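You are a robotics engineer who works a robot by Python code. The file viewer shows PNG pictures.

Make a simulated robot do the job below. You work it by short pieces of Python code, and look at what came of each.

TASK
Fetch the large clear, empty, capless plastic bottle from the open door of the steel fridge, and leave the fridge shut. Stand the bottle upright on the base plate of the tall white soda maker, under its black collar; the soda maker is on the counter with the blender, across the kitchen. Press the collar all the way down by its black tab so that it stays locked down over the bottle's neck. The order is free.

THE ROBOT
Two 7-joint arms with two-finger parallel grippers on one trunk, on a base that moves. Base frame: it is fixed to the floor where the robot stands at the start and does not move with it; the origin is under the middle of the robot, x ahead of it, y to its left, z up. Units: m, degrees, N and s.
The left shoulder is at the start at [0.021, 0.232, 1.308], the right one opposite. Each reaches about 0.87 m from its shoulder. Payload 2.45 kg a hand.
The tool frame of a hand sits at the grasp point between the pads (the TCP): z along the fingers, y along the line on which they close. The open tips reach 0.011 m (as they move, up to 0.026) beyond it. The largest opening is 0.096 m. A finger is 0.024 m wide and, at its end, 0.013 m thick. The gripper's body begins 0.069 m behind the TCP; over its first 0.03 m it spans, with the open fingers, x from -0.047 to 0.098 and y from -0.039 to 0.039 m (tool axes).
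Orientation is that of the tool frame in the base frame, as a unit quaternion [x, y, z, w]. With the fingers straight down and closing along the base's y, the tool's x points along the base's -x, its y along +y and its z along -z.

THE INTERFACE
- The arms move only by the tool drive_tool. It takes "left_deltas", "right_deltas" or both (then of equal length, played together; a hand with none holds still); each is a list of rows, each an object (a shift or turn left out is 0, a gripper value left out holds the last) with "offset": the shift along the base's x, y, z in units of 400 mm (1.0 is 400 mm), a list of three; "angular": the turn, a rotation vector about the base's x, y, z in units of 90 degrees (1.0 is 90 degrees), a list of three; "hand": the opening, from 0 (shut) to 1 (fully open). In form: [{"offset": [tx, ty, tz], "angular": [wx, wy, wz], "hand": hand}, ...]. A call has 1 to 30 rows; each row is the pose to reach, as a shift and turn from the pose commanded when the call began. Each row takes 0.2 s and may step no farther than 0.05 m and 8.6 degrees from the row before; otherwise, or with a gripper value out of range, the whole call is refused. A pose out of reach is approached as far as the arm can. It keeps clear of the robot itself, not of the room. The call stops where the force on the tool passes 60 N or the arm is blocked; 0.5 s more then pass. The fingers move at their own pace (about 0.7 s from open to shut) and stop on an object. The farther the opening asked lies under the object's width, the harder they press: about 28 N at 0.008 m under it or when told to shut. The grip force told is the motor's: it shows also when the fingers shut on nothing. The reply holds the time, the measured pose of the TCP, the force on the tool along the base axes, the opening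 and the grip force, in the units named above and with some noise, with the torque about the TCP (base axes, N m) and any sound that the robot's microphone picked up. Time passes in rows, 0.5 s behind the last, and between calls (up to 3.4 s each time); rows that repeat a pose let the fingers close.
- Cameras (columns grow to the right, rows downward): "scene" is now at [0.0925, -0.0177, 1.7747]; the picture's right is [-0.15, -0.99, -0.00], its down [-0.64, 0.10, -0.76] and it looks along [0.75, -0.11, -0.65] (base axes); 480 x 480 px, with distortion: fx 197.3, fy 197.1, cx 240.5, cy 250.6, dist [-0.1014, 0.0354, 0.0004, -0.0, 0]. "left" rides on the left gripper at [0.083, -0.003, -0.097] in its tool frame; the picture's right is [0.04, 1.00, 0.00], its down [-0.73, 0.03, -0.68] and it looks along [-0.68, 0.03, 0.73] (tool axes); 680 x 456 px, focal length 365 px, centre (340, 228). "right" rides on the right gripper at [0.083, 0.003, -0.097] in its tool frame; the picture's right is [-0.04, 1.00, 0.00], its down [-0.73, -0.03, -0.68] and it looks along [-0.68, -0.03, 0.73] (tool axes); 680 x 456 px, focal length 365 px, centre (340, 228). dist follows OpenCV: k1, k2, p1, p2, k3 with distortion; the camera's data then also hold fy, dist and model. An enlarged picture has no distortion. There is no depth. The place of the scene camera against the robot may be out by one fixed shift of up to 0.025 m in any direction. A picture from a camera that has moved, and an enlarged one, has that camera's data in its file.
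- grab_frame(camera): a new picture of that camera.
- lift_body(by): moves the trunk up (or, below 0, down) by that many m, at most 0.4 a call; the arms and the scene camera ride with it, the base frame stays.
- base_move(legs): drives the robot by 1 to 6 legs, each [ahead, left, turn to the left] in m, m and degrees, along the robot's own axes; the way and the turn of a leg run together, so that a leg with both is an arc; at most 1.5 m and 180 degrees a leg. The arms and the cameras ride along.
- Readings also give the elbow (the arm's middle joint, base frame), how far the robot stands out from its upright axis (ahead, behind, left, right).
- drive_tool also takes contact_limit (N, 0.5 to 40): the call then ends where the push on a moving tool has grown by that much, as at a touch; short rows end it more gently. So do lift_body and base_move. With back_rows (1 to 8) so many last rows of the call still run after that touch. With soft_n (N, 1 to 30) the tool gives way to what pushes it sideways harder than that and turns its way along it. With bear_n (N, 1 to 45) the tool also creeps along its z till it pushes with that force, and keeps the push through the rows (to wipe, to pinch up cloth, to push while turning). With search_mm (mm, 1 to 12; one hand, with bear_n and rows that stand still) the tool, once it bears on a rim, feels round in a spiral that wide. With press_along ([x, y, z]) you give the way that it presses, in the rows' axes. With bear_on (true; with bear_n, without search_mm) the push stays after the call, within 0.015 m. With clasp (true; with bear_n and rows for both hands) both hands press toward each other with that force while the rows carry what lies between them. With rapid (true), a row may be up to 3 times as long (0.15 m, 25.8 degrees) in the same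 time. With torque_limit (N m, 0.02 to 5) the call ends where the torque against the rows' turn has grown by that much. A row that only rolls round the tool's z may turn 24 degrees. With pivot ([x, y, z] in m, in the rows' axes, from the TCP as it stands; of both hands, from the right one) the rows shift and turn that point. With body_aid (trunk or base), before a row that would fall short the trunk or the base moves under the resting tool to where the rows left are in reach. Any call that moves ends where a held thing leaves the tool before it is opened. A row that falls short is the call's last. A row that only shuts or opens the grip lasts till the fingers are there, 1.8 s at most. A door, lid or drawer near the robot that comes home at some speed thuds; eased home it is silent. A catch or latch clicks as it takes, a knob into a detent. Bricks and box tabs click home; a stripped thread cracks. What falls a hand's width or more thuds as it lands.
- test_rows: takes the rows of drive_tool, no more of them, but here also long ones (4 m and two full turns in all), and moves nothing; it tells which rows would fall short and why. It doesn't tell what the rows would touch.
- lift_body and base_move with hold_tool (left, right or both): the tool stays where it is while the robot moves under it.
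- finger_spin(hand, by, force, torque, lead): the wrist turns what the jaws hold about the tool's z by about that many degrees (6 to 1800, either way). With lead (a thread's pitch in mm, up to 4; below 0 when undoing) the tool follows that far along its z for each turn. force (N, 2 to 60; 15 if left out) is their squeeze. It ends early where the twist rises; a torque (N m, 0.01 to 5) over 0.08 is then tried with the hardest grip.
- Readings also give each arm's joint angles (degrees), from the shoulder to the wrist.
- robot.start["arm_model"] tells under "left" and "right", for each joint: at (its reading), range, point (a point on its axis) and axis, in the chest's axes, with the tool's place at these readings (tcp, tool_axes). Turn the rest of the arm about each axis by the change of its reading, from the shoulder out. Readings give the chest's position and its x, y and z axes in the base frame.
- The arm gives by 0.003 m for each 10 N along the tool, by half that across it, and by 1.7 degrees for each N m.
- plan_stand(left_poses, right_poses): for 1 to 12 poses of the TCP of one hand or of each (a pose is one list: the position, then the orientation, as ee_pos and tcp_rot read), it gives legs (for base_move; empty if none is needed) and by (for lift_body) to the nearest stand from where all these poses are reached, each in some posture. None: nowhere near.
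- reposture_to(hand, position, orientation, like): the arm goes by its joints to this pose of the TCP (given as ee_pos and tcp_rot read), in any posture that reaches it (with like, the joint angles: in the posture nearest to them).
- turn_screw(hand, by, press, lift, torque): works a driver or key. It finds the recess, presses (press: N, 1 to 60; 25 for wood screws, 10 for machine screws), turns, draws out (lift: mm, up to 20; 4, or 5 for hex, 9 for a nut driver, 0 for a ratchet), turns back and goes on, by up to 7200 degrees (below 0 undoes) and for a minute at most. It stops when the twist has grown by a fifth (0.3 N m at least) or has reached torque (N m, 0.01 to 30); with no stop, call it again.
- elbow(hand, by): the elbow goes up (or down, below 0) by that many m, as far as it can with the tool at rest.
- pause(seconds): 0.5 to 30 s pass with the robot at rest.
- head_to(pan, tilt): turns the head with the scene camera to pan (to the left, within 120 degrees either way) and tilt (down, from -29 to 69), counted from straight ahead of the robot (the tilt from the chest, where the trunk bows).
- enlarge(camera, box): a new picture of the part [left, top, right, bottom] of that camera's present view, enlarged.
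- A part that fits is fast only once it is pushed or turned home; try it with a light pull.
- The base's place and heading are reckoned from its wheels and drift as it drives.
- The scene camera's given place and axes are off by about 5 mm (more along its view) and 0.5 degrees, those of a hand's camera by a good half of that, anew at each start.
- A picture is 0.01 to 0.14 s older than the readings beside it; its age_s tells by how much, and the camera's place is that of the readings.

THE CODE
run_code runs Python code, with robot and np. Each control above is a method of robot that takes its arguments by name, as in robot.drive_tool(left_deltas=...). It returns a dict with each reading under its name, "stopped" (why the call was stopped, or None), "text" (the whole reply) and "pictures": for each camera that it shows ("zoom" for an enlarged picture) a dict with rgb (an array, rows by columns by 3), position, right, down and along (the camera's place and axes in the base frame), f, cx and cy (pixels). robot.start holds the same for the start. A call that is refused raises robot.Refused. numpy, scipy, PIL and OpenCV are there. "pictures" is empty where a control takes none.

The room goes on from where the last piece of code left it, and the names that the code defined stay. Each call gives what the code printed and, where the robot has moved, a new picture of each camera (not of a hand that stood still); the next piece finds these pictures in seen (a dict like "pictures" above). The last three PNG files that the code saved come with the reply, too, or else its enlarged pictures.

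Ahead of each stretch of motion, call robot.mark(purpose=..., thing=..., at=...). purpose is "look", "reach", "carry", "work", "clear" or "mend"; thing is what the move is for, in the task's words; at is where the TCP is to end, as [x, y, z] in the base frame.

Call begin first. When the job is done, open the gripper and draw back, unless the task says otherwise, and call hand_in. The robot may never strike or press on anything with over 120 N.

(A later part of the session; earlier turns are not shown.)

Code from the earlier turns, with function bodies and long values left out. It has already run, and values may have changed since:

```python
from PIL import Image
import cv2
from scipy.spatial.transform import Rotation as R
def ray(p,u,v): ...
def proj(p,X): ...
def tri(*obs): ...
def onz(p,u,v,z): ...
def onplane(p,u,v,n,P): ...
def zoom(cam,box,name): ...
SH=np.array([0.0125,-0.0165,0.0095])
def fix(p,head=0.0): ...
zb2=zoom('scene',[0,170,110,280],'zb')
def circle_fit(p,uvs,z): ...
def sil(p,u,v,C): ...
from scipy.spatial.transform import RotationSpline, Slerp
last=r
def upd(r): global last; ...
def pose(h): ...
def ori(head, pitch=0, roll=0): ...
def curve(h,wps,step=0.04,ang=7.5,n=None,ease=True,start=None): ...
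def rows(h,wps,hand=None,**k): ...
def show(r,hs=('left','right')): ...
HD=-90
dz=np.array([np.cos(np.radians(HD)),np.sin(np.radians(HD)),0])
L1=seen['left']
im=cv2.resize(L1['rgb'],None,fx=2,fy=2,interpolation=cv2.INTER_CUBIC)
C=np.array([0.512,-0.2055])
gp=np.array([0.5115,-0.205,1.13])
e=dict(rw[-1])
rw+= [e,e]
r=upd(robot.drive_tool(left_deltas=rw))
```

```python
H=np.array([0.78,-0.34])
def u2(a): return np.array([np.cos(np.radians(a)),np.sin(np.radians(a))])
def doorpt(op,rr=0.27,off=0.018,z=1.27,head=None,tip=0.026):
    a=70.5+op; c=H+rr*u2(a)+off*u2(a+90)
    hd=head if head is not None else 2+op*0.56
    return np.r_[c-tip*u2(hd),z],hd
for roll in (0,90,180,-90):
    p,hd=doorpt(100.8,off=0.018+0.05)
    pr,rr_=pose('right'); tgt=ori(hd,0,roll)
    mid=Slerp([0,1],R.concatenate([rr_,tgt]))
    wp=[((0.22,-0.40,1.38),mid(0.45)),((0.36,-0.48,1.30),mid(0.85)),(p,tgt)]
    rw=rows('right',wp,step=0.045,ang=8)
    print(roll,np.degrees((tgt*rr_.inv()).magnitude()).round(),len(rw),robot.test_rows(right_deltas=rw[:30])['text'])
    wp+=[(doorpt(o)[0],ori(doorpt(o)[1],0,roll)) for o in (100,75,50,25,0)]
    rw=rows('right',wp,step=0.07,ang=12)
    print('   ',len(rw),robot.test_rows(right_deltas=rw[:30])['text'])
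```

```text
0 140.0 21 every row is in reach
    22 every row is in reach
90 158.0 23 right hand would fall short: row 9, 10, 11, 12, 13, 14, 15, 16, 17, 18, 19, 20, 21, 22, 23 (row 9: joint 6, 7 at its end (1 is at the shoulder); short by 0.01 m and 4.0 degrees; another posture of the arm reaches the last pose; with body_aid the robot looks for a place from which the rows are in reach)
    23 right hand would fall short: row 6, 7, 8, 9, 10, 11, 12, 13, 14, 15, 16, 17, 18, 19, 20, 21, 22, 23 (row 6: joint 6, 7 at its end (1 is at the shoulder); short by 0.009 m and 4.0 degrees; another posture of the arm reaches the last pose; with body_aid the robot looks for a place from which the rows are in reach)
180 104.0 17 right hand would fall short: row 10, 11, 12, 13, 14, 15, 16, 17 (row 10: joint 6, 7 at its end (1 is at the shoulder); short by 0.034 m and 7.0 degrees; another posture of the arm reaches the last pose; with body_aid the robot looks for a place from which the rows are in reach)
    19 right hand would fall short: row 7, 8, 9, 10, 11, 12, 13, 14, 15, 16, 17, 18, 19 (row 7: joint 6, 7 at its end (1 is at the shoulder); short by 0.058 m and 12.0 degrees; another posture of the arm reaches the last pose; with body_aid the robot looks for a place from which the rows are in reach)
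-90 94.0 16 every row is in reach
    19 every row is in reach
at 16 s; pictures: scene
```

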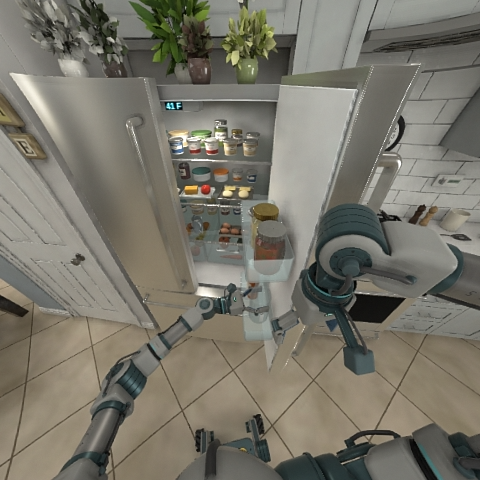

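```python
import itertools
def handpts():
    P=[]
    for x,y,z in itertools.product((-0.012,0.012),(-0.075,0,0.075),(-0.04,0.02)): P.append((x,y*(1 if z<0 else 0.82),z))
    for x,y,z in itertools.product((-0.047,0.03,0.098),(-0.045,0,0.045),(-0.069,-0.1)): P.append((x,y,z))
    for x,y,z in itertools.product((0.08,0.13),(-0.025,0.025),(-0.08,-0.13)): P.append((x,y,z))
    for a in range(0,360,45):
        for z in (-0.13,-0.17,-0.21,-0.25): P.append((0.055*np.cos(np.radians(a)),0.055*np.sin(np.radians(a)),z))
    return np.array(P)
HP=handpts()
def doorclear(p,rot,op=100.8):
    W=(rot.apply(HP)+p)[:,:2]-H; a=70.5+op; s=W@u2(a); n=W@u2(a+90)
    dd=np.hypot(np.maximum(s-0.445,0),np.maximum(np.maximum(n-0.018,-0.045-n),0))
    dh=np.hypot(s-0.406,n-0.078)-0.014
    return dd.min().round(3),dh.min().round(3)
p,hd=doorpt(100.8,off=0.018+0.05); pr,rr_=pose('right'); tgt=ori(hd,0,0)
mid=Slerp([0,1],R.concatenate([rr_,tgt]))
wpR=[((0.225,-0.38,1.39),mid(0.3)),((0.33,-0.50,1.32),mid(0.7)),(p,tgt)]
for dp,rv,f in curve('right',wpR,step=0.045,ang=8): print((pr+dp).round(3),doorclear(pr+dp,R.from_rotvec(rv)*rr_))
print(robot.test_rows(right_deltas=rows('right',wpR,step=0.045,ang=8))['text'])
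pl,rl=pose('left'); rl0=ori(-90)
wpL=[(pl+[0,0.002,0.075],rl0),(pl+[0,0.02,0.097],rl0),(pl+[0,0.12,0.097],rl0),((0.48,0.05,1.21),ori(-70)),((0.39,0.20,1.15),ori(-30))]
for dp,rv,f in curve('left',wpL,step=0.03,ang=6): print((dp).round(3),np.degrees(rv).round(1))
print(robot.test_rows(left_deltas=rows('left',wpL,step=0.03,ang=6))['text'])
```

```text
[ 0.241 -0.215  1.421] (np.float64(0.044), np.float64(0.104))
[ 0.234 -0.251  1.416] (np.float64(0.034), np.float64(0.076))
[ 0.229 -0.288  1.41 ] (np.float64(0.045), np.float64(0.047))
[ 0.226 -0.322  1.404] (np.float64(0.051), np.float64(0.051))
[ 0.225 -0.352  1.398] (np.float64(0.068), np.float64(0.055))
[ 0.225 -0.377  1.391] (np.float64(0.079), np.float64(0.065))
[ 0.227 -0.4    1.383] (np.float64(0.09), np.float64(0.07))
[ 0.235 -0.423  1.374] (np.float64(0.103), np.float64(0.073))
[ 0.247 -0.444  1.365] (np.float64(0.116), np.float64(0.07))
[ 0.263 -0.464  1.355] (np.float64(0.132), np.float64(0.074))
[ 0.281 -0.481  1.345] (np.float64(0.149), np.float64(0.08))
[ 0.301 -0.493  1.334] (np.float64(0.164), np.float64(0.09))
[ 0.32  -0.499  1.325] (np.float64(0.173), np.float64(0.102))
[ 0.341 -0.499  1.315] (np.float64(0.177), np.float64(0.109))
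[ 0.364 -0.49   1.306] (np.float64(0.171), np.float64(0.098))
[ 0.392 -0.474  1.297] (np.float64(0.145), np.float64(0.072))
[ 0.422 -0.451  1.288] (np.float64(0.112), np.float64(0.04))
[ 0.453 -0.424  1.279] (np.float64(0.076), np.float64(0.031))
[ 0.477 -0.4    1.273] (np.float64(0.046), np.float64(0.035))
[ 0.489 -0.389  1.27 ] (np.float64(0.032), np.float64(0.033))
every row is in reach
[0.    0.    0.014] [-0.  -0.1  0.1]
[0.    0.    0.039] [-0.1 -0.2  0.2]
[0.    0.002 0.067] [-0.1 -0.3  0.2]
[0.    0.012 0.093] [-0.1 -0.3  0.2]
[0.    0.038 0.097] [-0.1 -0.3  0.2]
[0.    0.067 0.097] [-0.1 -0.3  0.2]
[0.    0.095 0.097] [-0.1 -0.3  0.2]
[-0.     0.123  0.097] [-0.1 -0.3  0.2]
[-0.002  0.151  0.096] [-0.1 -0.3  1.8]
[-0.007  0.178  0.092] [-0.1 -0.3  5.3]
[-0.015  0.205  0.088] [-0.1 -0.4  9.9]
[-0.023  0.231  0.083] [-0.1 -0.4 15.1]
[-0.032  0.257  0.077] [-0.1 -0.4 20.3]
[-0.041  0.283  0.071] [-0.  -0.4 25.5]
[-0.053  0.307  0.063] [-0.  -0.4 31. ]
[-0.065  0.33   0.055] [-0.  -0.4 36.6]
[-0.078  0.351  0.047] [ 0.  -0.4 42.3]
[-0.091  0.37   0.038] [ 0.  -0.4 47.9]
[-0.105  0.388  0.029] [ 0.1 -0.4 53.5]
[-0.116  0.401  0.021] [ 0.1 -0.4 58. ]
[-0.121  0.407  0.017] [ 0.1 -0.4 60.2]
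left hand would fall short: row 21 (row 21: joint 4 at its end (1 is at the shoulder); short by 0.009 m and 2.0 degrees; the last pose is in reach with the trunk moved by 0.05 m; with body_aid the robot looks for a place from which the rows are in reach)
at 16 s; pictures: scene
```

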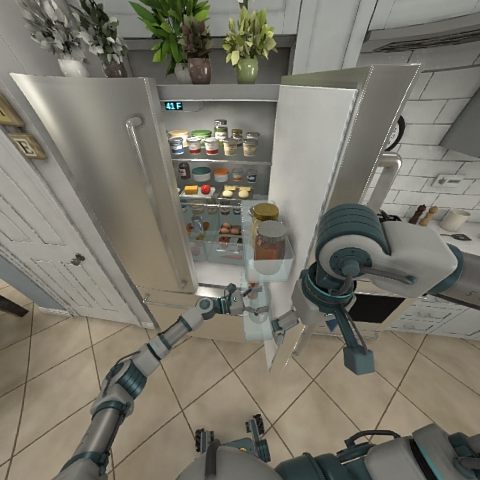

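```python
def pad(a,n,lead=0,hand0=None):
    z={'offset':[0,0,0],'angular':[0,0,0]}
    a=[dict(z) for _ in range(lead)]+a
    return a+[dict(a[-1]) for _ in range(n-len(a))]
wpL=[(pl+[0,0.0,0.08],rl0),(pl+[0,0.014,0.098],rl0),(pl+[0,0.12,0.098],rl0),((0.49,0.05,1.205),ori(-70)),((0.42,0.22,1.12),ori(-30))]
rl_=rows('left',wpL,step=0.025,ang=5)
rR=rows('right',wpR,step=0.045,ang=8,hand=lambda f:max(0,1-f*1.6))
n=max(len(rl_),len(rR)+7); print(len(rl_),len(rR),n)
A=pad(rl_,n);B=pad(rR,n,n-len(rR))
t=robot.test_rows(left_deltas=A,right_deltas=B)['text']; print(t)
if t.startswith('every'):
    robot.mark(purpose='carry',thing='clear plastic bottle',at=[0.42,0.22,1.12])
    r=upd(robot.drive_tool(left_deltas=A,right_deltas=B)); show(r)
```

```text
25 20 27
every row is in reach
stopped: None | clock 22.9 | base [0.0024, -0.004, 0.2] | out [0.511, 0.286, 0.63, 0.639] | trunk [-0.475, 0.092]
left [0.4207, 0.2209, 1.1172] [0.68, -0.187, 0.685, 0.182] F [-1.5, 0.3, -0.8] T [0.0, -0.01, 0.03] w 0.0802 17.0 q [-10.3, 70.9, -23.9, 135.6, 119.4, 22.5, 113.4] elbow [0.0278, 0.5527, 1.1833]
right [0.4875, -0.3864, 1.2692] [0.616, 0.347, 0.618, -0.345] F [-0.1, -0.2, -0.4] T [0.02, -0.01, 0.01] w 0.0001 22.7 q [44.6, 87.7, -49.2, 96.0, 1.7, 51.1, -96.2] elbow [0.0602, -0.5723, 1.3016]
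>> left joints allow a turn about the tool's z of: [290.0, -110.0]
>> right joints allow a turn about the tool's z of: [260.0, -120.0]
at 23 s; pictures: scene, right, left
```

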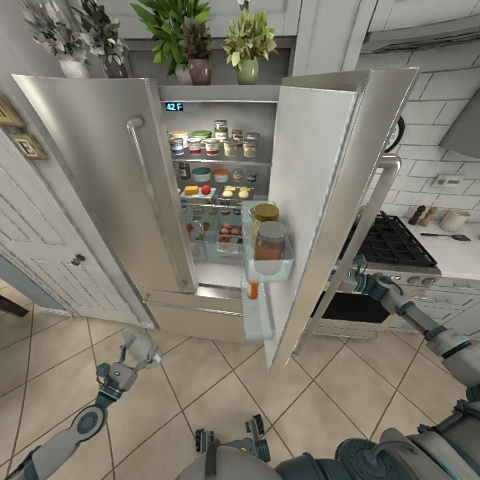

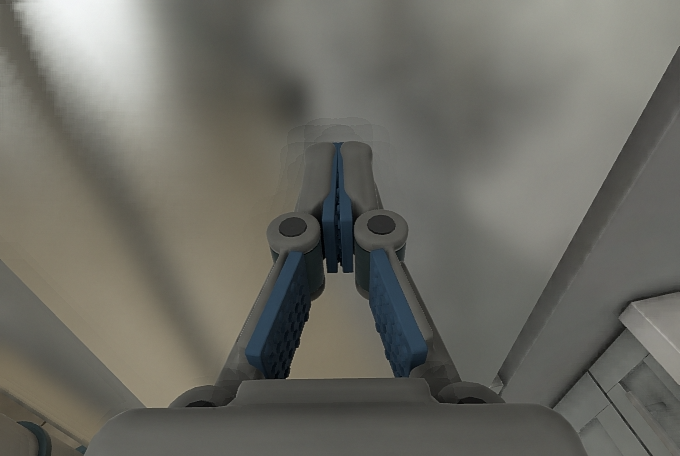

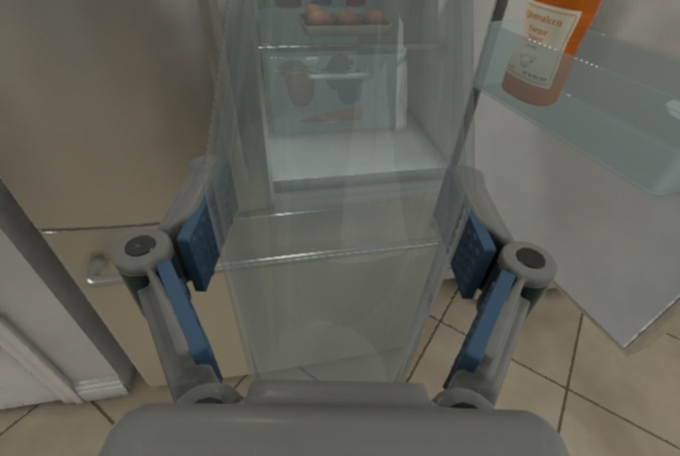

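```python
pr,rr_=pose('right')
wp=[(doorpt(o,off=0.036)[0],ori(doorpt(o)[1])) for o in (100,88,75,60,45,30,18,9)]
cv=curve('right',wp,n=600,ease=False)
w=np.array([.45,.45,.5,.6,.75,.9]+[1]*16+[.95,.9,.8,.7,.6,.5,.4,.3]); idx=np.round(np.cumsum(w)/w.sum()*600).astype(int)-1
rw=[{'offset':(cv[i][0]/0.4).tolist(),'angular':(cv[i][1]/(np.pi/2)).tolist()} for i in idx]
t=robot.test_rows(right_deltas=rw)['text']; print(t, wp[-1][0])
if t.startswith('every'):
    robot.mark(purpose='work',thing='fridge door',at=wp[-1][0].tolist())
    r=upd(robot.drive_tool(right_deltas=rw)); show(r)
```

```text
every row is in reach [ 0.76800243 -0.07114731  1.27      ]
stopped: None | clock 30.1 | base [0.0024, -0.004, 0.2] | out [0.795, 0.286, 0.633, 0.404] | trunk [-0.475, 0.092]
left [0.4215, 0.2231, 1.1169] [0.681, -0.186, 0.684, 0.183] F [0.1, 0.1, -0.8] T [-0.01, 0.0, 0.03] w 0.0802 16.4 q [-10.5, 71.0, -23.9, 135.9, 119.4, 22.8, 113.2] elbow [0.0242, 0.5524, 1.1842]
right [0.7682, -0.0725, 1.2712] [0.707, 0.041, 0.705, -0.043] F [-0.4, -0.4, 0.1] T [-0.02, 0.0, 0.01] w 0.0001 22.4 q [85.7, 22.8, -88.9, 76.7, -5.5, -47.0, -87.5] elbow [0.3501, -0.3356, 1.2842]
>> right joints allow a turn about the tool's z of: [240.0, -130.0]
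at 30 s; pictures: scene, right, left
```

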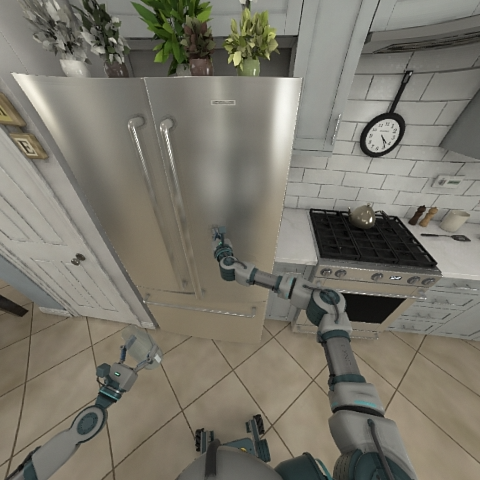

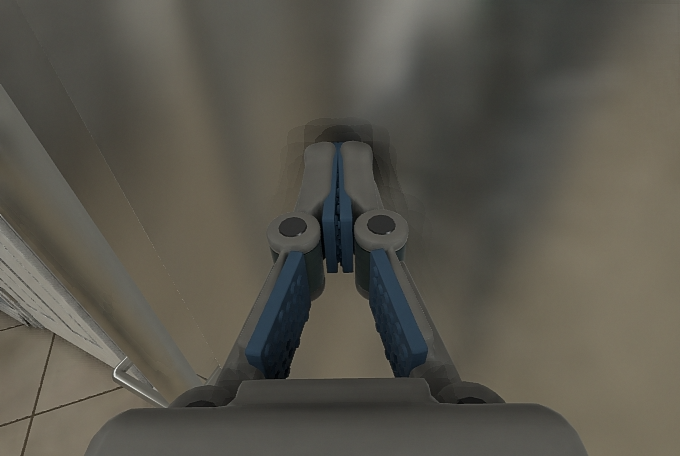

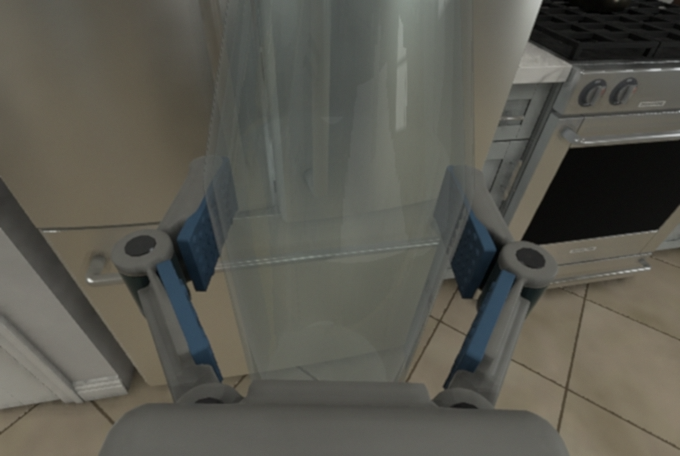

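```python
e1=np.r_[u2(-19.5),0]; e2=np.r_[u2(70.5),0]
pr,rr_=pose('right')
rw=[{'offset':(np.r_[u2(-15),0]*d/0.4).tolist()} for d in np.arange(0.008,0.0751,0.008)]
t=robot.test_rows(right_deltas=rw)['text']; print(t)
robot.mark(purpose='work',thing='fridge door',at=(pr+0.055*e1).tolist())
r=upd(robot.drive_tool(right_deltas=rw,contact_limit=10)); show(r,['right'])
zd=zoom('scene',[100,200,300,400],'zd')
```

```text
every row is in reach
stopped: stopped in row 6 (right hand): the force on the tool changed by as much as was asked; the commanded pose now lies on the row's line, as far along as the tool got | clock 32.5 | base [0.0024, -0.004, 0.2] | out [0.829, 0.286, 0.633, 0.384] | trunk [-0.478, 0.089]
right [0.8028, -0.0807, 1.2713] [0.707, 0.041, 0.705, -0.043] F [-3.9, 1.0, -1.4] T [-0.01, -0.02, -0.05] w 0.0001 22.8 q [85.6, 19.2, -88.4, 65.7, -6.2, -39.6, -87.0] elbow [0.3529, -0.3146, 1.2845]
>> right joints allow a turn about the tool's z of: [240.0, -130.0]
>> heard: click
>> stopped in row 6 (right hand): the force on the tool changed by as much as was asked; the commanded pose now lies on the row's line, as far along as the tool got
at 32 s; pictures: scene, right, zd.png
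```

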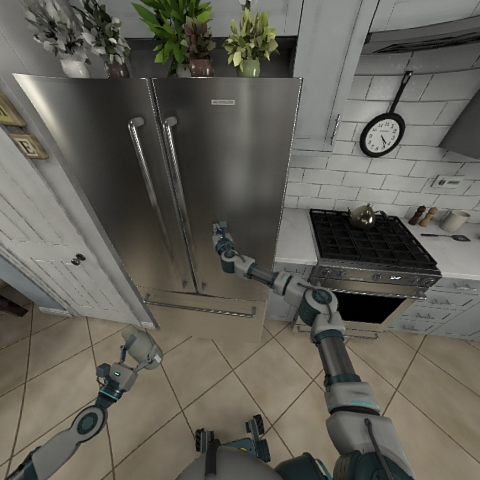

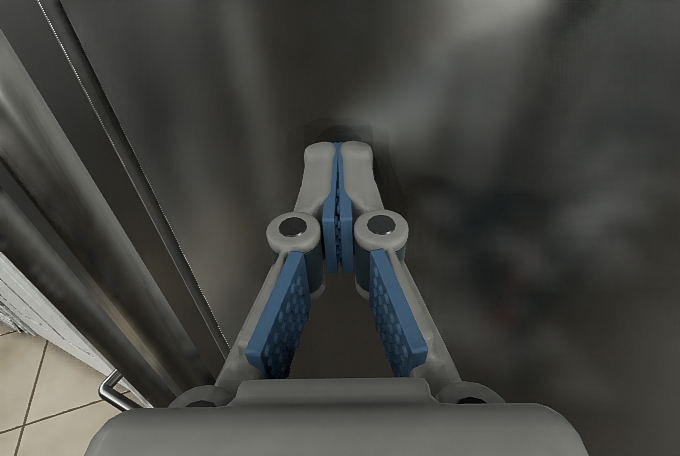

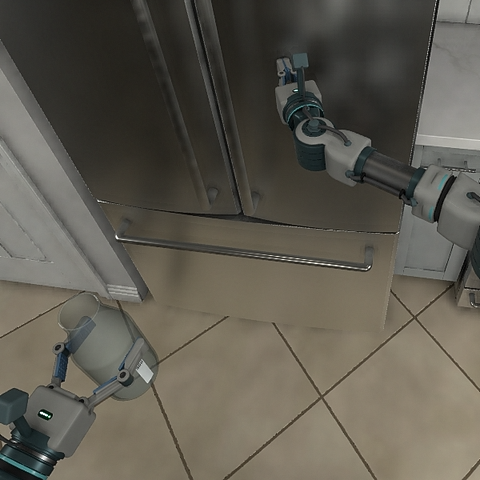

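```python
pr,rr_=pose('right')
wp=[(pr-0.08*e1,None),((0.42,-0.18,1.15),ori(20))]
rw=rows('right',wp,step=0.045)
t=robot.test_rows(right_deltas=rw)['text']; print(t)
if t.startswith('every'):
    robot.mark(purpose='clear',thing='fridge door',at=[0.42,-0.18,1.15])
    r=upd(robot.drive_tool(right_deltas=rw)); show(r)
def ab(X): X=np.array(X,float); return np.array([X[:2]@e1[:2],X[:2]@e2[:2]]).round(3)
zb2f=fix(zb2)
print('far counter edge',[ab(onz(zb2f,*uv,0.92)) for uv in [(0,272),(100,262),(330,238)]])
print('wood table',[ab(onz(zb2f,*uv,0.76)) for uv in [(0,368),(0,428),(240,398)]],[ab(onz(zb2f,*uv,0.92)) for uv in [(0,368),(0,428),(240,398)]])
S4=fix(seen['scene'])
print('stove',[ab(onz(S4,*uv,0.9)) for uv in [(318,268),(440,278),(479,282)]])
```

```text
right hand would fall short: row 12 (row 12: joint 4 at its end (1 is at the shoulder); short by 0.009 m and 0.0 degrees; the last pose is in reach with the trunk moved by 0.05 m; with body_aid the robot looks for a place from which the rows are in reach)
far counter edge [array([-5.987, -1.29 ]), array([-5.977, -0.965]), array([-5.986, -0.074])]
wood table [array([-4.692, -1.096]), array([-3.869, -0.944]), array([-3.699, -0.38 ])] [array([-4.   , -0.922]), array([-3.3  , -0.793]), array([-3.156, -0.314])]
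stove [array([ 0.984, -0.368]), array([ 0.995, -1.129]), array([ 0.993, -1.342])]
at 32 s; pictures: scene
```

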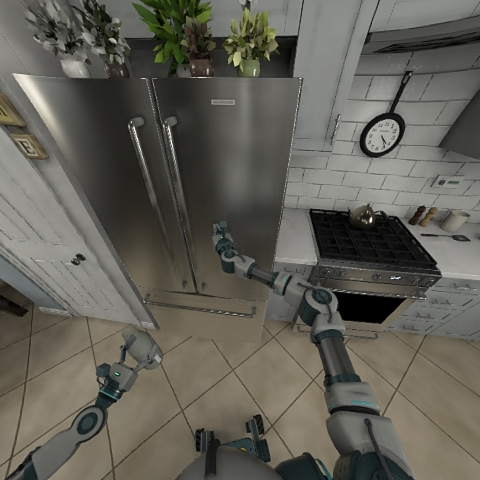

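```python
wp=[(pr-0.08*e1,None),((0.44,-0.18,1.13),ori(22))]
rw=rows('right',wp,step=0.045)
t=robot.test_rows(right_deltas=rw)['text']; print(t)
if t.startswith('every'):
    robot.mark(purpose='clear',thing='fridge door',at=[0.44,-0.18,1.13])
    r=upd(robot.drive_tool(right_deltas=rw)); show(r)
```

```text
every row is in reach
stopped: None | clock 36.1 | base [0.0024, -0.004, 0.2] | out [0.469, 0.286, 0.63, 0.609] | trunk [-0.478, 0.089]
left [0.4211, 0.2238, 1.1164] [0.681, -0.186, 0.684, 0.183] F [0.3, 0.7, -0.8] T [0.01, 0.03, 0.0] w 0.0802 17.0 q [-10.6, 70.2, -23.9, 135.1, 118.5, 22.1, 113.7] elbow [0.024, 0.553, 1.185]
right [0.4405, -0.1813, 1.1296] [0.693, 0.136, 0.694, -0.139] F [-1.1, 0.2, 0.1] T [-0.01, 0.03, -0.01] w 0.0001 23.0 q [61.8, 69.3, -101.6, 138.3, -48.6, -54.9, -69.6] elbow [0.1482, -0.546, 1.2401]
>> right joints allow a turn about the tool's z of: [360.0, -110.0]
at 36 s; pictures: scene, right, left
```

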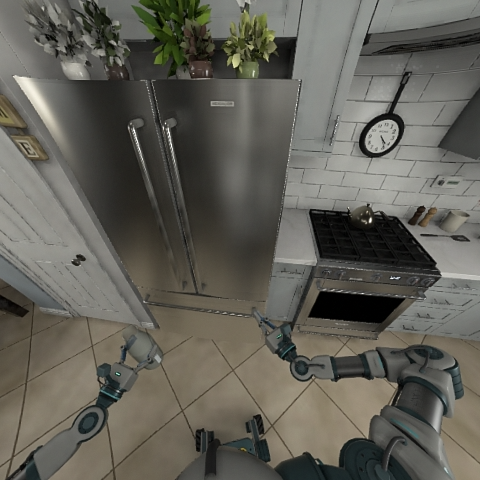

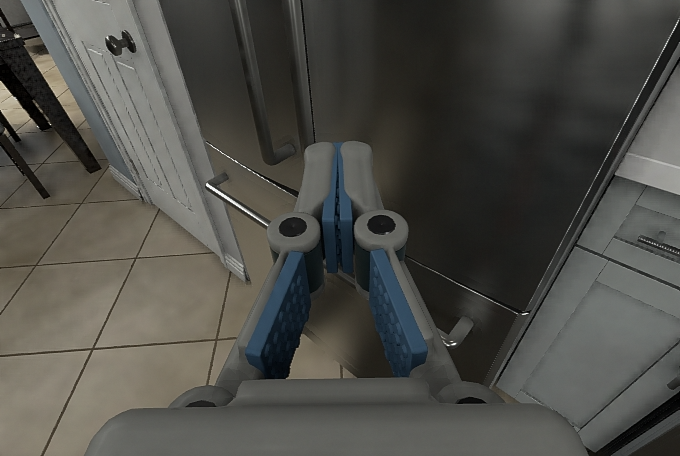

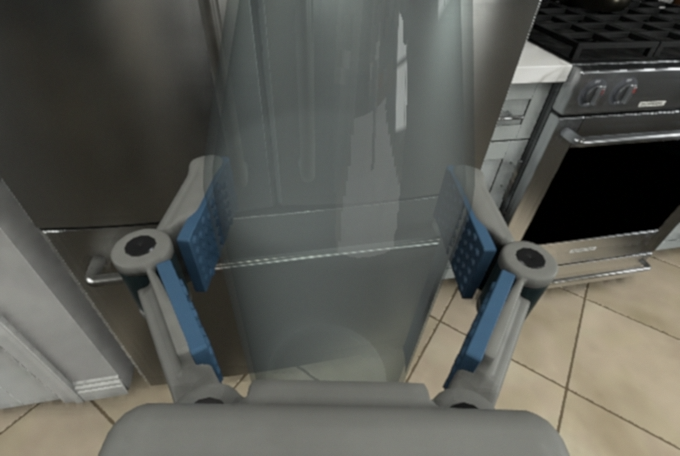

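```python
def base_room():
    x,y,h=last['robot x, y, heading']; p=ab([x,y]); return np.array([p[0],p[1],h+19.5])
def rot2(d): c,s=np.cos(np.radians(d)),np.sin(np.radians(d)); return np.array([[c,-s],[s,c]])
def Vm(d):
    t=np.radians(d)
    if abs(t)<1e-6: return np.eye(2)
    return np.array([[np.sin(t),-(1-np.cos(t))],[1-np.cos(t),np.sin(t)]])/t
def legs_to(wps,start=None):
    c=np.array(start if start is not None else base_room(),float); L=[]; tr=[]
    for w in wps:
        dt=(w[2]-c[2]+180)%360-180; d=rot2(-c[2])@(np.array(w[:2])-c[:2]); v=np.linalg.solve(Vm(dt),d); L.append([round(float(v[0]),3),round(float(v[1]),3),round(float(dt),1)])
        for f in np.linspace(0,1,11)[1:]: tr.append(np.r_[c[:2]+rot2(c[2])@Vm(dt*f)@v*f,c[2]+dt*f])
        c=np.array([w[0],w[1],c[2]+dt])
    return L,tr
low=np.array([(x,y) for x in np.linspace(-0.29,0.33,6) for y in np.linspace(-0.28,0.28,6)])
high=np.array([(0.47,0.24),(0.47,-0.17),(0.3,0.4),(0.15,0.55),(0.02,0.63),(-0.06,0.58),(0.15,-0.61),(0.23,-0.55),(0.3,-0.4),(0.05,-0.58)])
def dbox(P,b): return np.hypot(np.maximum(np.maximum(b[0]-P[:,0],P[:,0]-b[1]),0),np.maximum(np.maximum(b[2]-P[:,1],P[:,1]-b[3]),0)).min()
L,tr=legs_to([(0.13,-0.45,-15),(0.08,-1.1,-85),(-0.55,-1.6,-175)])
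print(L)
for c in tr[::2]:
    lo=low@rot2(c[2]).T+c[:2]; hi=high@rot2(c[2]).T+c[:2]
    print(c.round(2),'island',dbox(lo,(-2.6,-0.347,-0.48,0.53)).round(2),'fridge',dbox(np.r_[lo,hi],(0.73,2,-0.08,0.9)).round(2),'stove',dbox(np.r_[lo,hi],(0.92,2,-4,-0.08)).round(2))
```

```text
[[0.109, -0.459, -34.7], [0.496, -0.486, -70.0], [0.875, -0.179, -90.0]]
[ 0.03 -0.04 16.23] island 0.02 fridge 0.2 stove 0.39
[ 0.07 -0.13  9.29] island 0.09 fridge 0.22 stove 0.36
[ 0.1  -0.22  2.35] island 0.15 fridge 0.17 stove 0.34
[ 0.12 -0.31 -4.59] island 0.17 fridge 0.12 stove 0.31
[  0.13  -0.4  -11.53] island 0.16 fridge 0.2 stove 0.28
[  0.16  -0.51 -22.  ] island 0.19 fridge 0.22 stove 0.23
[  0.2   -0.64 -36.  ] island 0.25 fridge 0.16 stove 0.2
[  0.21  -0.78 -50.  ] island 0.3 fridge 0.31 stove 0.19
[  0.18  -0.92 -64.  ] island 0.34 fridge 0.53 stove 0.16
[  0.12  -1.04 -78.  ] island 0.36 fridge 0.74 stove 0.18
[ 6.00e-02 -1.19e+00 -9.40e+01] island 0.43 fridge 0.91 stove 0.23
[-1.00e-02 -1.35e+00 -1.12e+02] island 0.53 fridge 1.17 stove 0.35
[  -0.13   -1.48 -130.  ] island 0.63 fridge 1.34 stove 0.57
[  -0.29   -1.57 -148.  ] island 0.71 fridge 1.43 stove 0.81
[  -0.46   -1.6  -166.  ] island 0.79 fridge 1.53 stove 1.03
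at 36 s; pictures: none, as the robot has not moved
```

```python
def xy(a,b): return (a*e1+b*e2)[:2]
def tcp_after(w,h='left'):
    c=base_room(); p=pose(h)[0]; loc=rot2(-c[2])@(ab(p)-c[:2]); q=np.array(w[:2])+rot2(w[2])@loc; return np.r_[xy(*q),p[2]].round(3).tolist()
robot.mark(purpose='carry',thing='clear plastic bottle',at=tcp_after((-0.55,-1.6,-175)))
upd(robot.head_to(pan=0,tilt=25))
r=upd(robot.base_move(legs=L)); show(r); print(base_room())
```

```text
stopped: None | clock 48.2 | base [-1.0247, -1.3197, 168.3] | out [0.469, 0.295, 0.631, 0.608] | trunk [-0.481, 0.085]
left [-1.4819, -1.4539, 1.1168] [-0.255, -0.658, -0.252, 0.662] F [0.1, -1.4, -0.7] T [0.0, 0.05, -0.05] w 0.0802 16.8 q [-10.6, 70.2, -23.9, 135.1, 118.5, 22.1, 113.7] elbow [-1.1592, -1.8567, 1.185]
right [-1.4211, -1.0547, 1.1293] [-0.065, 0.704, -0.067, -0.704] F [0.2, 0.0, 0.2] T [0.02, -0.02, 0.02] w 0.0001 22.8 q [61.8, 69.3, -101.6, 138.2, -48.5, -54.9, -69.6] elbow [-1.0603, -0.7549, 1.2362]
>> cut short: leg 2, 3
[ -0.525  -1.586 187.8  ]
at 48 s; pictures: scene, right, left
```

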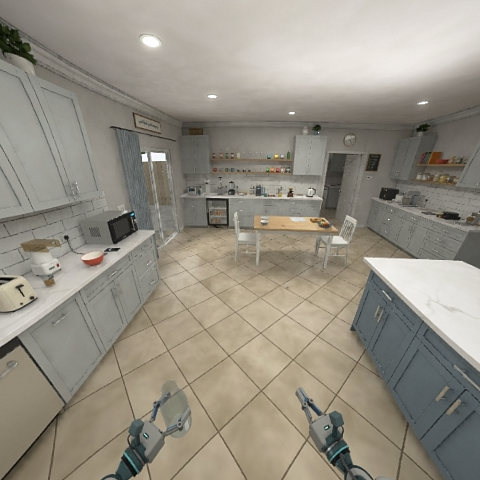

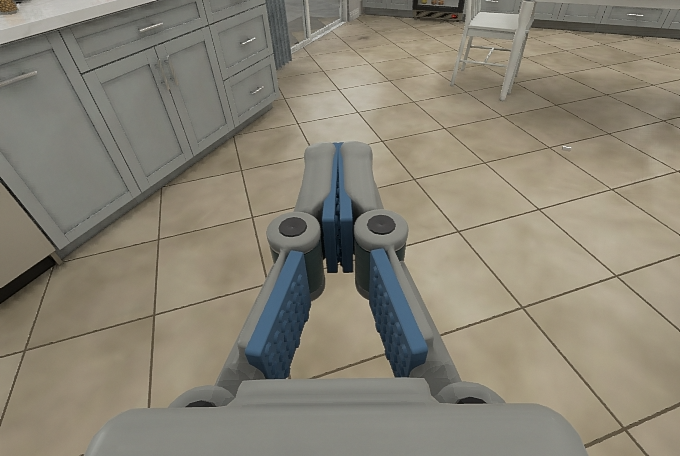

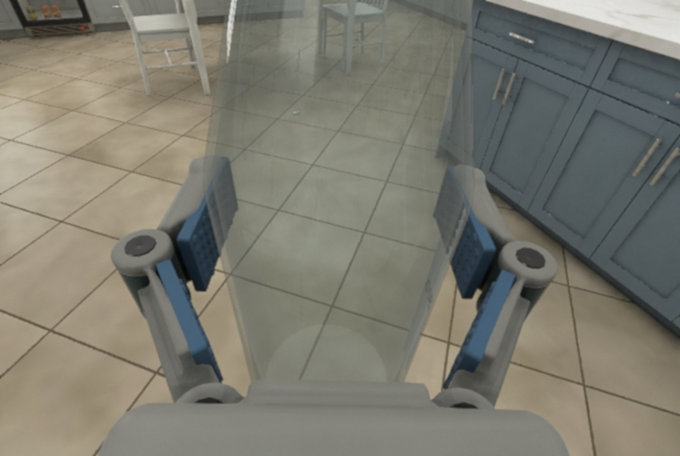

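```python
def fx(p): return fix(p,last['robot x, y, heading'][2])
S5=fx(seen['scene'])
ze=fx(zoom('scene',[180,160,260,240],'ze'))
zf=fx(zoom('scene',[145,170,295,320],'zf'))
zg=fx(zoom('scene',[250,160,330,240],'zg'))
```

```text
at 48 s; pictures: ze.png, zf.png, zg.png
```

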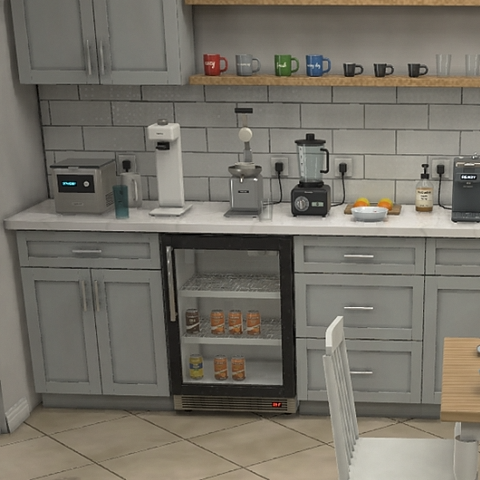

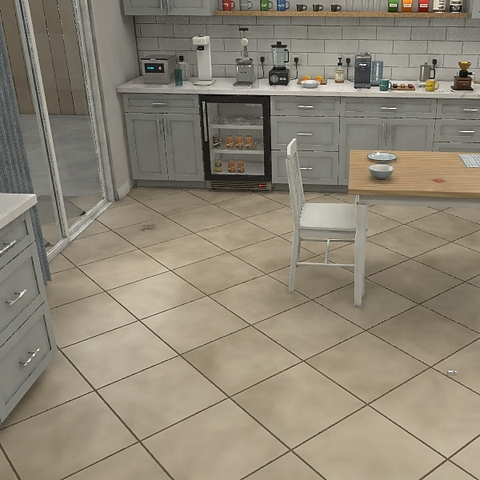

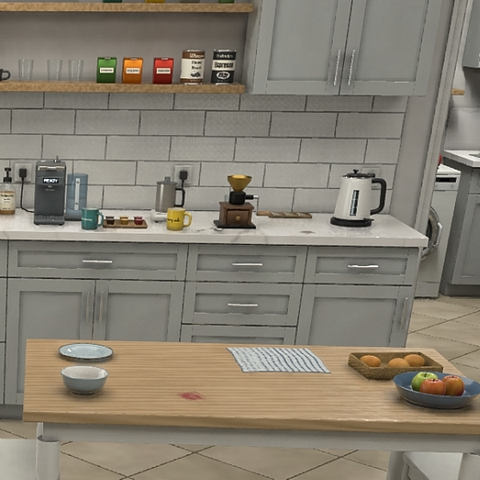

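```python
print('toe kick',[ab(onz(ze,*uv,0)) for uv in [(42,407),(170,410),(300,415),(440,418)]])
print('counter edge',[ab(onz(ze,*uv,0.92)) for uv in [(5,220),(170,223),(470,229)]])
print('soda base',ab(onz(ze,166,215,0.92)),'blender',ab(onz(ze,310,216,0.92)))
print('left wall',[ab(onz(zf,*uv,0)) for uv in [(133,186),(118,200),(50,262),(50,282)]])
print('near counter end',ab(onz(zf,37,195,0.92)),ab(onz(zf,56,350,0.1)))
print('chair',[ab(onz(zf,*uv,0)) for uv in [(291,292),(358,306)]], 'table', [ab(onz(zf,*uv,0.76)) for uv in [(349,190),(351,150)]])
print('scrap',ab(onz(zf,452,373,0)),'stain',ab(onz(zf,148,227,0)))
print('island',ab(onz(S5,364,258,0.92)))
zh=fx(zoom('scene',[190,172,230,212],'zh'))
```

```text
toe kick [array([-5.847, -3.916]), array([-5.889, -3.268]), array([-5.902, -2.614]), array([-5.951, -1.93 ])]
counter edge [array([-5.801, -3.963]), array([-5.828, -3.183]), array([-5.862, -1.816])]
soda base [-6.039 -3.265] blender [-6.106 -2.583]
left wall [array([-5.865, -3.958]), array([-5.472, -3.936]), array([-4.189, -3.875]), array([-3.905, -3.72 ])]
near counter end [-3.045 -3.136] [-3.029 -3.189]
chair [array([-3.983, -2.143]), array([-3.862, -1.714])] table [array([-3.779, -1.785]), array([-4.603, -1.832])]
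scrap [-3.245 -1.205] stain [-4.901 -3.438]
island [-2.543 -0.561]
at 48 s; pictures: zh.png
```

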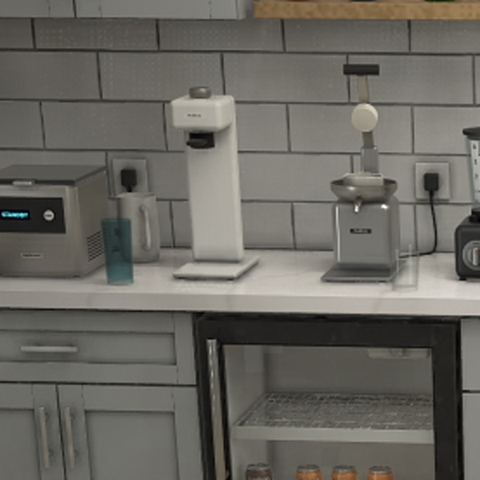

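```python
W=[(-1.85,-2.05,203),(-3.15,-2.58,200),(-4.35,-2.93,192),(-5.05,-3.03,179)]
L,tr=legs_to(W); print(L)
mins=[]
for c in tr:
    lo=low@rot2(c[2]).T+c[:2]; hi=high@rot2(c[2]).T+c[:2]
    mins.append([dbox(lo,(-3.06,1,-4,-3.1)),dbox(hi,(-3.06,1,-4,-3.4)),dbox(lo,(-4.45,-3.9,-2.22,-1.6)),dbox(hi,(-4.45,-3.9,-2.22,-1.6)),dbox(hi,(-4.2,-3.2,-4,-3.7)),dbox(hi,(-6,-3,-4.2,-3.88))])
print(np.min(mins,0).round(2))
robot.mark(purpose='carry',thing='clear plastic bottle',at=tcp_after(W[-1]))
r=upd(robot.base_move(legs=L)); show(r); print(base_room())
```

```text
[[1.405, 0.096, 15.2], [1.404, 0.017, -3.0], [1.251, 0.006, -8.0], [0.708, 0.033, -13.0]]
[0.23 0.18 0.3  0.   0.15 0.22]
stopped: None | clock 71.6 | base [-5.6756, -1.2251, 160.6] | out [0.469, 0.308, 0.63, 0.609] | trunk [-0.481, 0.085]
left [-6.1433, -1.2956, 1.1166] [-0.297, -0.64, -0.293, 0.645] F [0.3, 0.1, -1.2] T [-0.01, -0.01, 0.0] w 0.0802 16.6 q [-10.6, 70.2, -23.9, 135.1, 118.5, 22.1, 113.7] elbow [-5.8748, -1.7354, 1.1816]
right [-6.0294, -0.9082, 1.1299] [0.018, -0.707, 0.019, 0.707] F [0.3, 0.4, -0.3] T [-0.01, -0.01, 0.01] w 0.0001 22.7 q [61.8, 69.3, -101.6, 138.2, -48.5, -54.9, -69.6] elbow [-5.6322, -0.6629, 1.2391]
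[ -4.941  -3.049 180.1  ]
at 72 s; pictures: scene, right, left
```

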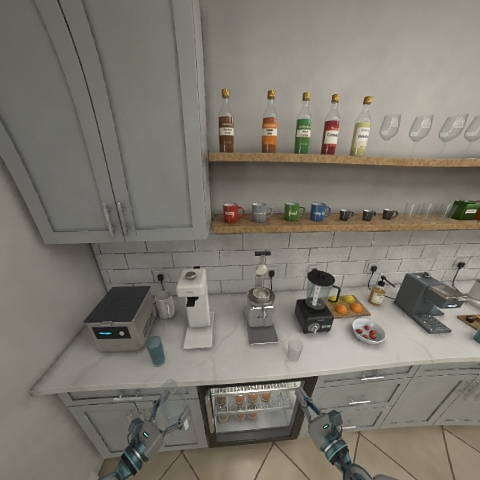

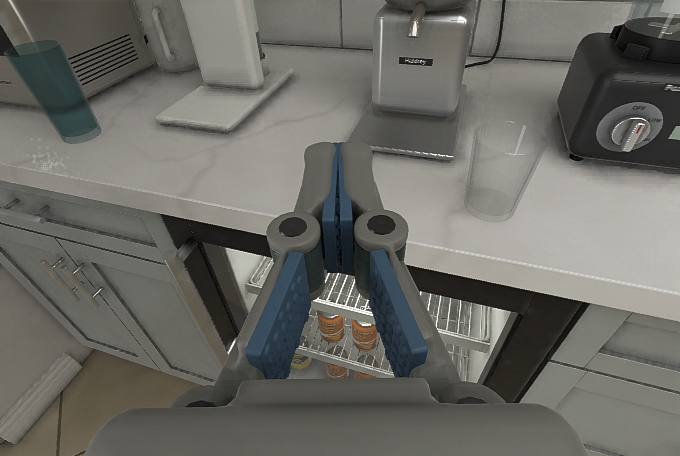

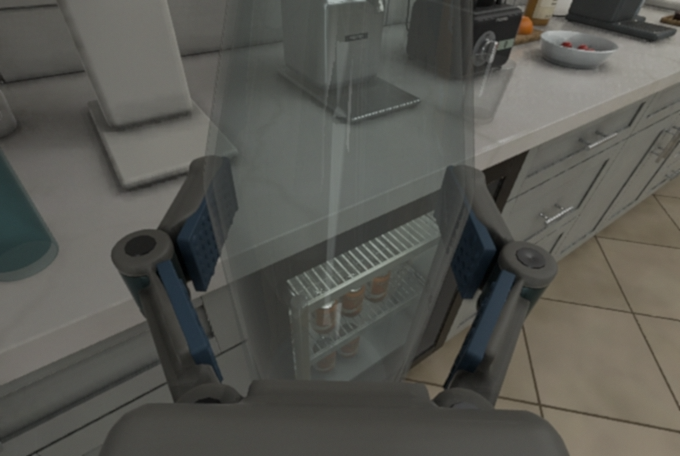

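```python
S6=fx(seen['scene']); R6=seen['right']; L6=seen['left']
y1=fx(zoom('scene',[145,255,245,355],'y1'))
y2=fx(zoom('scene',[170,262,218,310],'y2'))
y3=zoom('right',[100,0,340,160],'y3')
```

```text
at 72 s; pictures: y1.png, y2.png, y3.png
```

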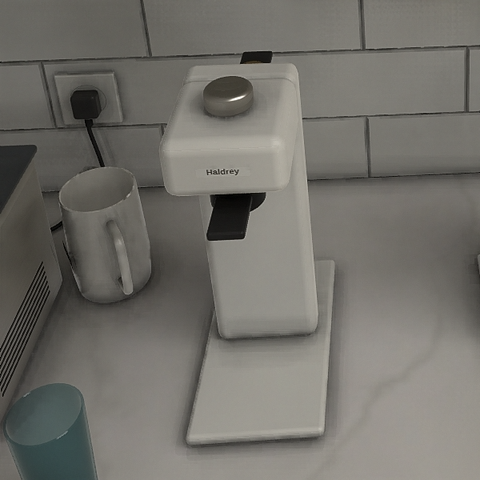

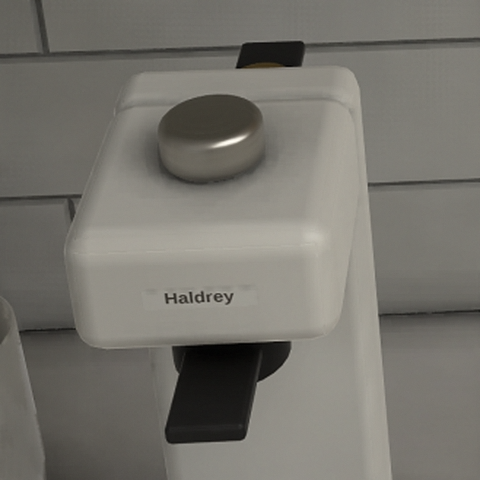

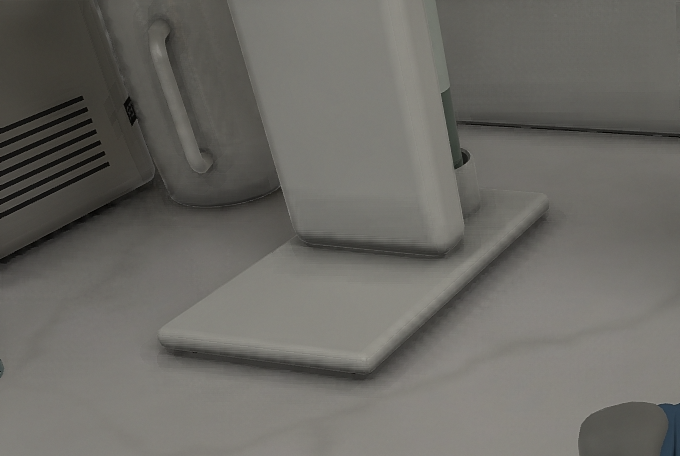

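```python
y4=zoom('left',[30,30,300,210],'y4')
y5=fx(zoom('scene',[172,312,222,362],'y5'))
y6=fx(zoom('scene',[110,365,210,465],'y6'))
```

```text
at 72 s; pictures: y4.png, y5.png, y6.png
```

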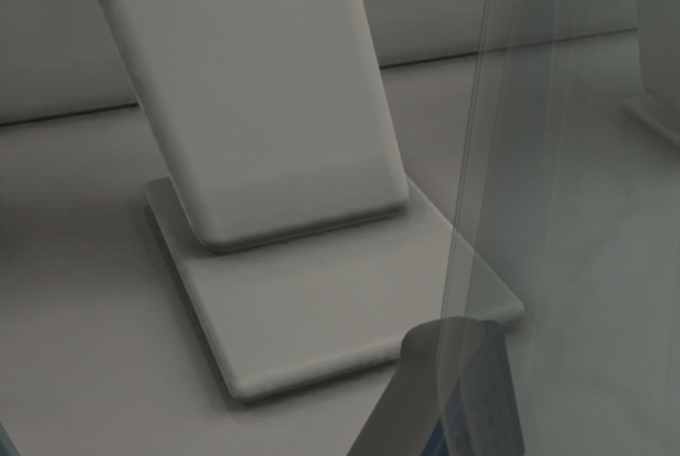

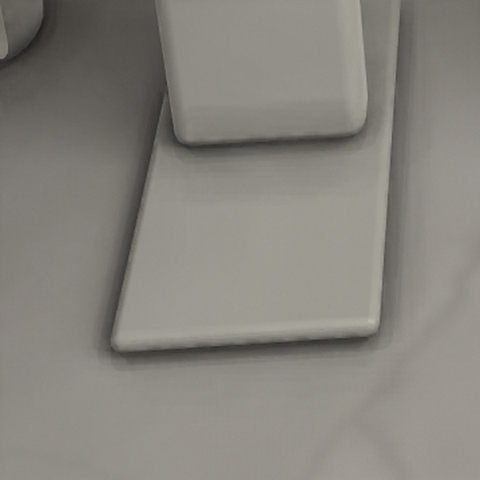

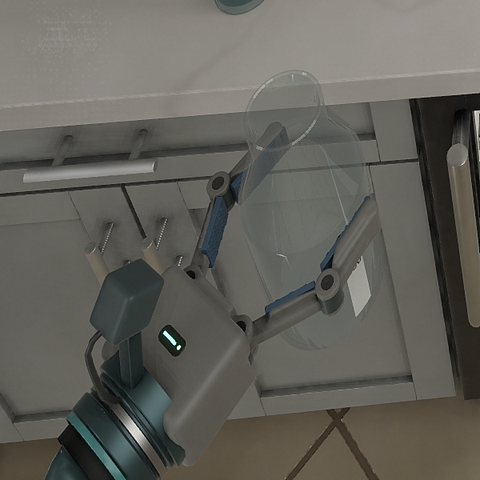

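```python
bx,by,bh=last['robot x, y, heading']; RB=R.from_euler('z',bh,degrees=True); OB=np.array([bx,by,0])
def loc(X): return RB.inv().apply(np.array(X,float)-OB).round(4)
def glob(x): return RB.apply(np.array(x,float))+OB
cs=dict(FL=((163,331),(238,385),(117,338)),FR=((368,357),(519,305),(374,321)),CL=((303,243),(215,252),(186,146)),CR=((443,256),(405,210),(355,135)))
for k,(a,b,c) in cs.items():
    X,e=tri((y3,*a),(y4,*b)); o,d=ray(y5,*c); w=(X-o)-d*((X-o)@d); print(k,loc(X),e,RB.inv().apply(w).round(4),loc(onz(y5,*c,X[2])))
print('BR',loc(tri((y3,545,196),(y1,333,262))[0]))
print('L',loc(pose('left')[0]),'R',loc(pose('right')[0]),'cam',loc(S6['position']))
print('tumbler',tri((R6,82,133),(S6,159,362)),loc(tri((R6,82,133),(S6,159,362))[0]),'top',loc(tri((R6,31,46),(y1,45,414))[0]))
print('edge',[loc(onz(R6,*uv,0.92)) for uv in [(0,165),(230,212),(680,291)]],[loc(onz(S6,*uv,0.92)) for uv in [(31,390),(250,376),(470,357)]])
print('glass',loc(onz(R6,488,205,0.92)))
```

```text
FL [0.7713 0.3088 0.9362] [0.0027, 0.0027] [-0.0247  0.0298 -0.0091] [0.8032 0.2821 0.9362]
FR [0.7843 0.1675 0.935 ] [0.0028, 0.0028] [-0.022   0.0322 -0.0118] [0.8157 0.1373 0.935 ]
CL [0.9027 0.3031 0.9416] [0.0019, 0.0019] [-0.0241  0.0329 -0.0116] [0.9376 0.2741 0.9416]
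CR [0.9127 0.1963 0.9408] [0.0024, 0.0024] [-0.0218  0.0315 -0.014 ] [0.9478 0.1678 0.9408]
BR [1.0339 0.1646 0.9566]
L [0.4177 0.2218 1.1166] R [ 0.439  -0.1814  1.1299] cam [ 0.114  -0.018   1.8203]
tumbler (array([-6.4537, -1.3504,  0.9486]), [0.0131, 0.0131]) [0.6923 0.3766 0.9486] top [0.6952 0.3784 1.081 ]
edge [array([0.5893, 0.4668, 0.92  ]), array([0.6179, 0.0539, 0.92  ]), array([ 0.6679, -0.426 ,  0.92  ])] [array([0.5856, 0.9053, 0.92  ]), array([ 0.6646, -0.0606,  0.92  ]), array([ 0.7465, -1.2001,  0.92  ])]
glass [ 0.7396 -0.2442  0.92  ]
at 72 s; pictures: none, as the robot has not moved
```

```python
def refix(p):
    q=dict(p); q['position']=np.array(p['position'])-RB.apply(SH)+SH; return q
S6,y1,y2,y5,y6=[refix(p) for p in (S6,y1,y2,y5,y6)]
def fx(p): return fix(p,0)
PT={}
for k,(a,b,c) in cs.items():
    X,e=tri((y3,*a),(y4,*b),(y5,*c)); PT[k]=X; print(k,loc(X),e)
print('BR',loc(tri((y3,545,196),(y1,333,262))[0]), loc(onz(y3,545,196,0.936)),loc(onz(y1,333,262,0.936)),'BL',loc(onz(y4,149,181,0.936)))
print('scene only',{k:loc(onz(y5,*c,0.936)) for k,(a,b,c) in cs.items()})
print('edge',[loc(onz(S6,*uv,0.92)) for uv in [(31,390),(250,376),(470,357)]])
print('tumbler',loc(tri((R6,82,133),(S6,159,362))[0]),'top',loc(tri((R6,31,46),(y1,45,414))[0]))
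# soda maker frame
mid=(PT['FL']+PT['FR'])/2; lat=PT['FL']-PT['FR']; lat[2]=0; lat/=np.linalg.norm(lat)
b1=onz(y5,374,321,0.936); b2=onz(y1,333,262,0.936); print('heading by side',np.degrees(np.arctan2(*(b2-b1)[1::-1]))-bh,'by front',np.degrees(np.arctan2(-lat[0],lat[1]))-bh)
```

```text
FL [0.7724 0.3095 0.936 ] [0.0023, 0.0032, 0.0009]
FR [0.7849 0.1667 0.935 ] [0.0027, 0.0032, 0.0017]
CL [0.9053 0.3031 0.9413] [0.002, 0.0028, 0.0025]
CR [0.9156 0.1964 0.9405] [0.0021, 0.0033, 0.0021]
BR [1.0412 0.1861 0.9409] [1.0496 0.1932 0.936 ] [1.0489 0.186  0.936 ] BL [1.0295 0.3298 0.936 ]
scene only {'FL': array([0.7735, 0.31  , 0.936 ]), 'FR': array([0.7851, 0.1652, 0.936 ]), 'CL': array([0.9131, 0.3039, 0.936 ]), 'CR': array([0.9225, 0.1967, 0.936 ])}
edge [array([0.5559, 0.9332, 0.92  ]), array([ 0.6348, -0.0326,  0.92  ]), array([ 0.7167, -1.1722,  0.92  ])]
tumbler [0.6966 0.4138 0.9264] top [0.6975 0.4129 1.0663]
heading by side 4.507640194421668 by front 4.985859863836453
at 72 s; pictures: none, as the robot has not moved
```

```python
SHD=bh+4.6; SO=np.r_[mid[:2],0]; RS=R.from_euler('z',SHD,degrees=True)
def sl(X): return RS.inv().apply(np.array(X,float)-SO).round(4)
def sg(x): return RS.apply(np.array(x,float))+SO
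nv=RS.apply([0,1,0]); nu=RS.apply([1,0,0])
print({k:sl(v) for k,v in PT.items()}, 'cam',sl(S6['position']))
for k,uv in dict(tabtop=(206,425),tabbot=(206,441),logo=(200,298),button=(210,116),collar=(232,352),headbotfront=(205,346),headtopfront=(195,240)).items():
    print(k,sl(onplane(y2,*uv,nv,SO)), sl(onplane(y2,*uv,nv,SO+0.002*nv)))
# heights from the far picture
o,d0=ray(zh,207,273); D=(0.937-o[2])/d0[2]*np.linalg.norm(d0[:2]); print('D',D)
for D in (5.45,5.6):
  z0=o[2]+D*d0[2]/np.linalg.norm(d0[:2])
  for k,(uv,du) in dict(tabtop=((198,139),0.0),tabbot=((198,144),0),collarbot=((208,148),0.04),headbot=((195,128),0.02),headtop=((195,104),0.02)).items():
    o,d=ray(zh,*uv); print(D,k,round(o[2]+(D+du)*d[2]/np.linalg.norm(d[:2])-z0+0.937,3),end='; ')
  print()
print('mouth ray',[sl(onz(y6,283,109,z)) for z in (1.224,)], sl(pose('left')[0]))
print('tumbler',sl(glob([0.697,0.413,1])))
```

```text
{'FL': array([-5.00e-04,  7.17e-02,  9.36e-01]), 'FR': array([ 5.00e-04, -7.17e-02,  9.35e-01]), 'CL': array([0.1315, 0.0546, 0.9413]), 'CR': array([ 0.1331, -0.0526,  0.9405])} cam [-0.7105 -0.1718  1.8203]
tabtop [-0.0052  0.      1.2262] [0.0029 0.002  1.2193]
tabbot [-0.0093 -0.      1.2204] [-1.1000e-03  2.0000e-03  1.2134e+00]
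logo [0.016  0.     1.2816] [0.0245 0.002  1.2753]
button [ 8.4200e-02 -1.0000e-04  1.3363e+00] [0.0934 0.002  1.3307]
collar [ 0.0667 -0.      1.2105] [0.0756 0.002  1.2034]
headbotfront [ 0.0131 -0.      1.2566] [0.0215 0.002  1.25  ]
headtopfront [ 0.0213 -0.      1.3097] [0.0298 0.002  1.3038]
D 5.613232712984611
5.45 tabtop 1.23; 5.45 tabbot 1.219; 5.45 collarbot 1.206; 5.45 headbot 1.251; 5.45 headtop 1.302; 
5.6 tabtop 1.238; 5.6 tabbot 1.227; 5.6 collarbot 1.213; 5.6 headbot 1.26; 5.6 headtop 1.312; 
mouth ray [array([-0.368 ,  0.0135,  1.224 ])] [-0.3611  0.0127  1.1166]
tumbler [-0.0674  0.1809  1.    ]
at 72 s; pictures: none, as the robot has not moved
```

```python
tg=sg([-0.65,-0.12,0]); w=np.r_[ab(tg),SHD+19.5]
L,tr=legs_to([w]); print(L)
robot.mark(purpose='carry',thing='clear plastic bottle',at=tcp_after(w))
upd(robot.head_to(pan=8,tilt=42))
r=upd(robot.base_move(legs=L)); show(r)
print(sl(np.r_[r['robot x, y, heading'][:2],0]))
S7=fx(seen['scene']); R7=seen['right']; L7=seen['left']
```

```text
[[0.143, 0.061, 4.6]]
stopped: None | clock 74.8 | base [-5.8236, -1.2421, 165.6] | out [0.468, 0.303, 0.631, 0.608] | trunk [-0.481, 0.085]
left [-6.2867, -1.351, 1.117] [-0.27, -0.653, -0.268, 0.655] F [-0.9, 0.3, -0.7] T [-0.02, -0.02, 0.01] w 0.0802 16.8 q [-10.7, 70.2, -23.8, 135.2, 118.4, 22.1, 113.8] elbow [-5.9861, -1.7663, 1.1863]
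right [-6.2049, -0.9554, 1.1309] [0.048, -0.705, 0.049, 0.706] F [-0.9, 0.1, -0.9] T [-0.02, -0.03, 0.0] w 0.0001 22.8 q [61.8, 69.3, -101.6, 138.3, -48.6, -54.9, -69.6] elbow [-5.8334, -0.6815, 1.2383]
[-0.6565 -0.1207  0.    ]
at 75 s; pictures: scene, right, left
```

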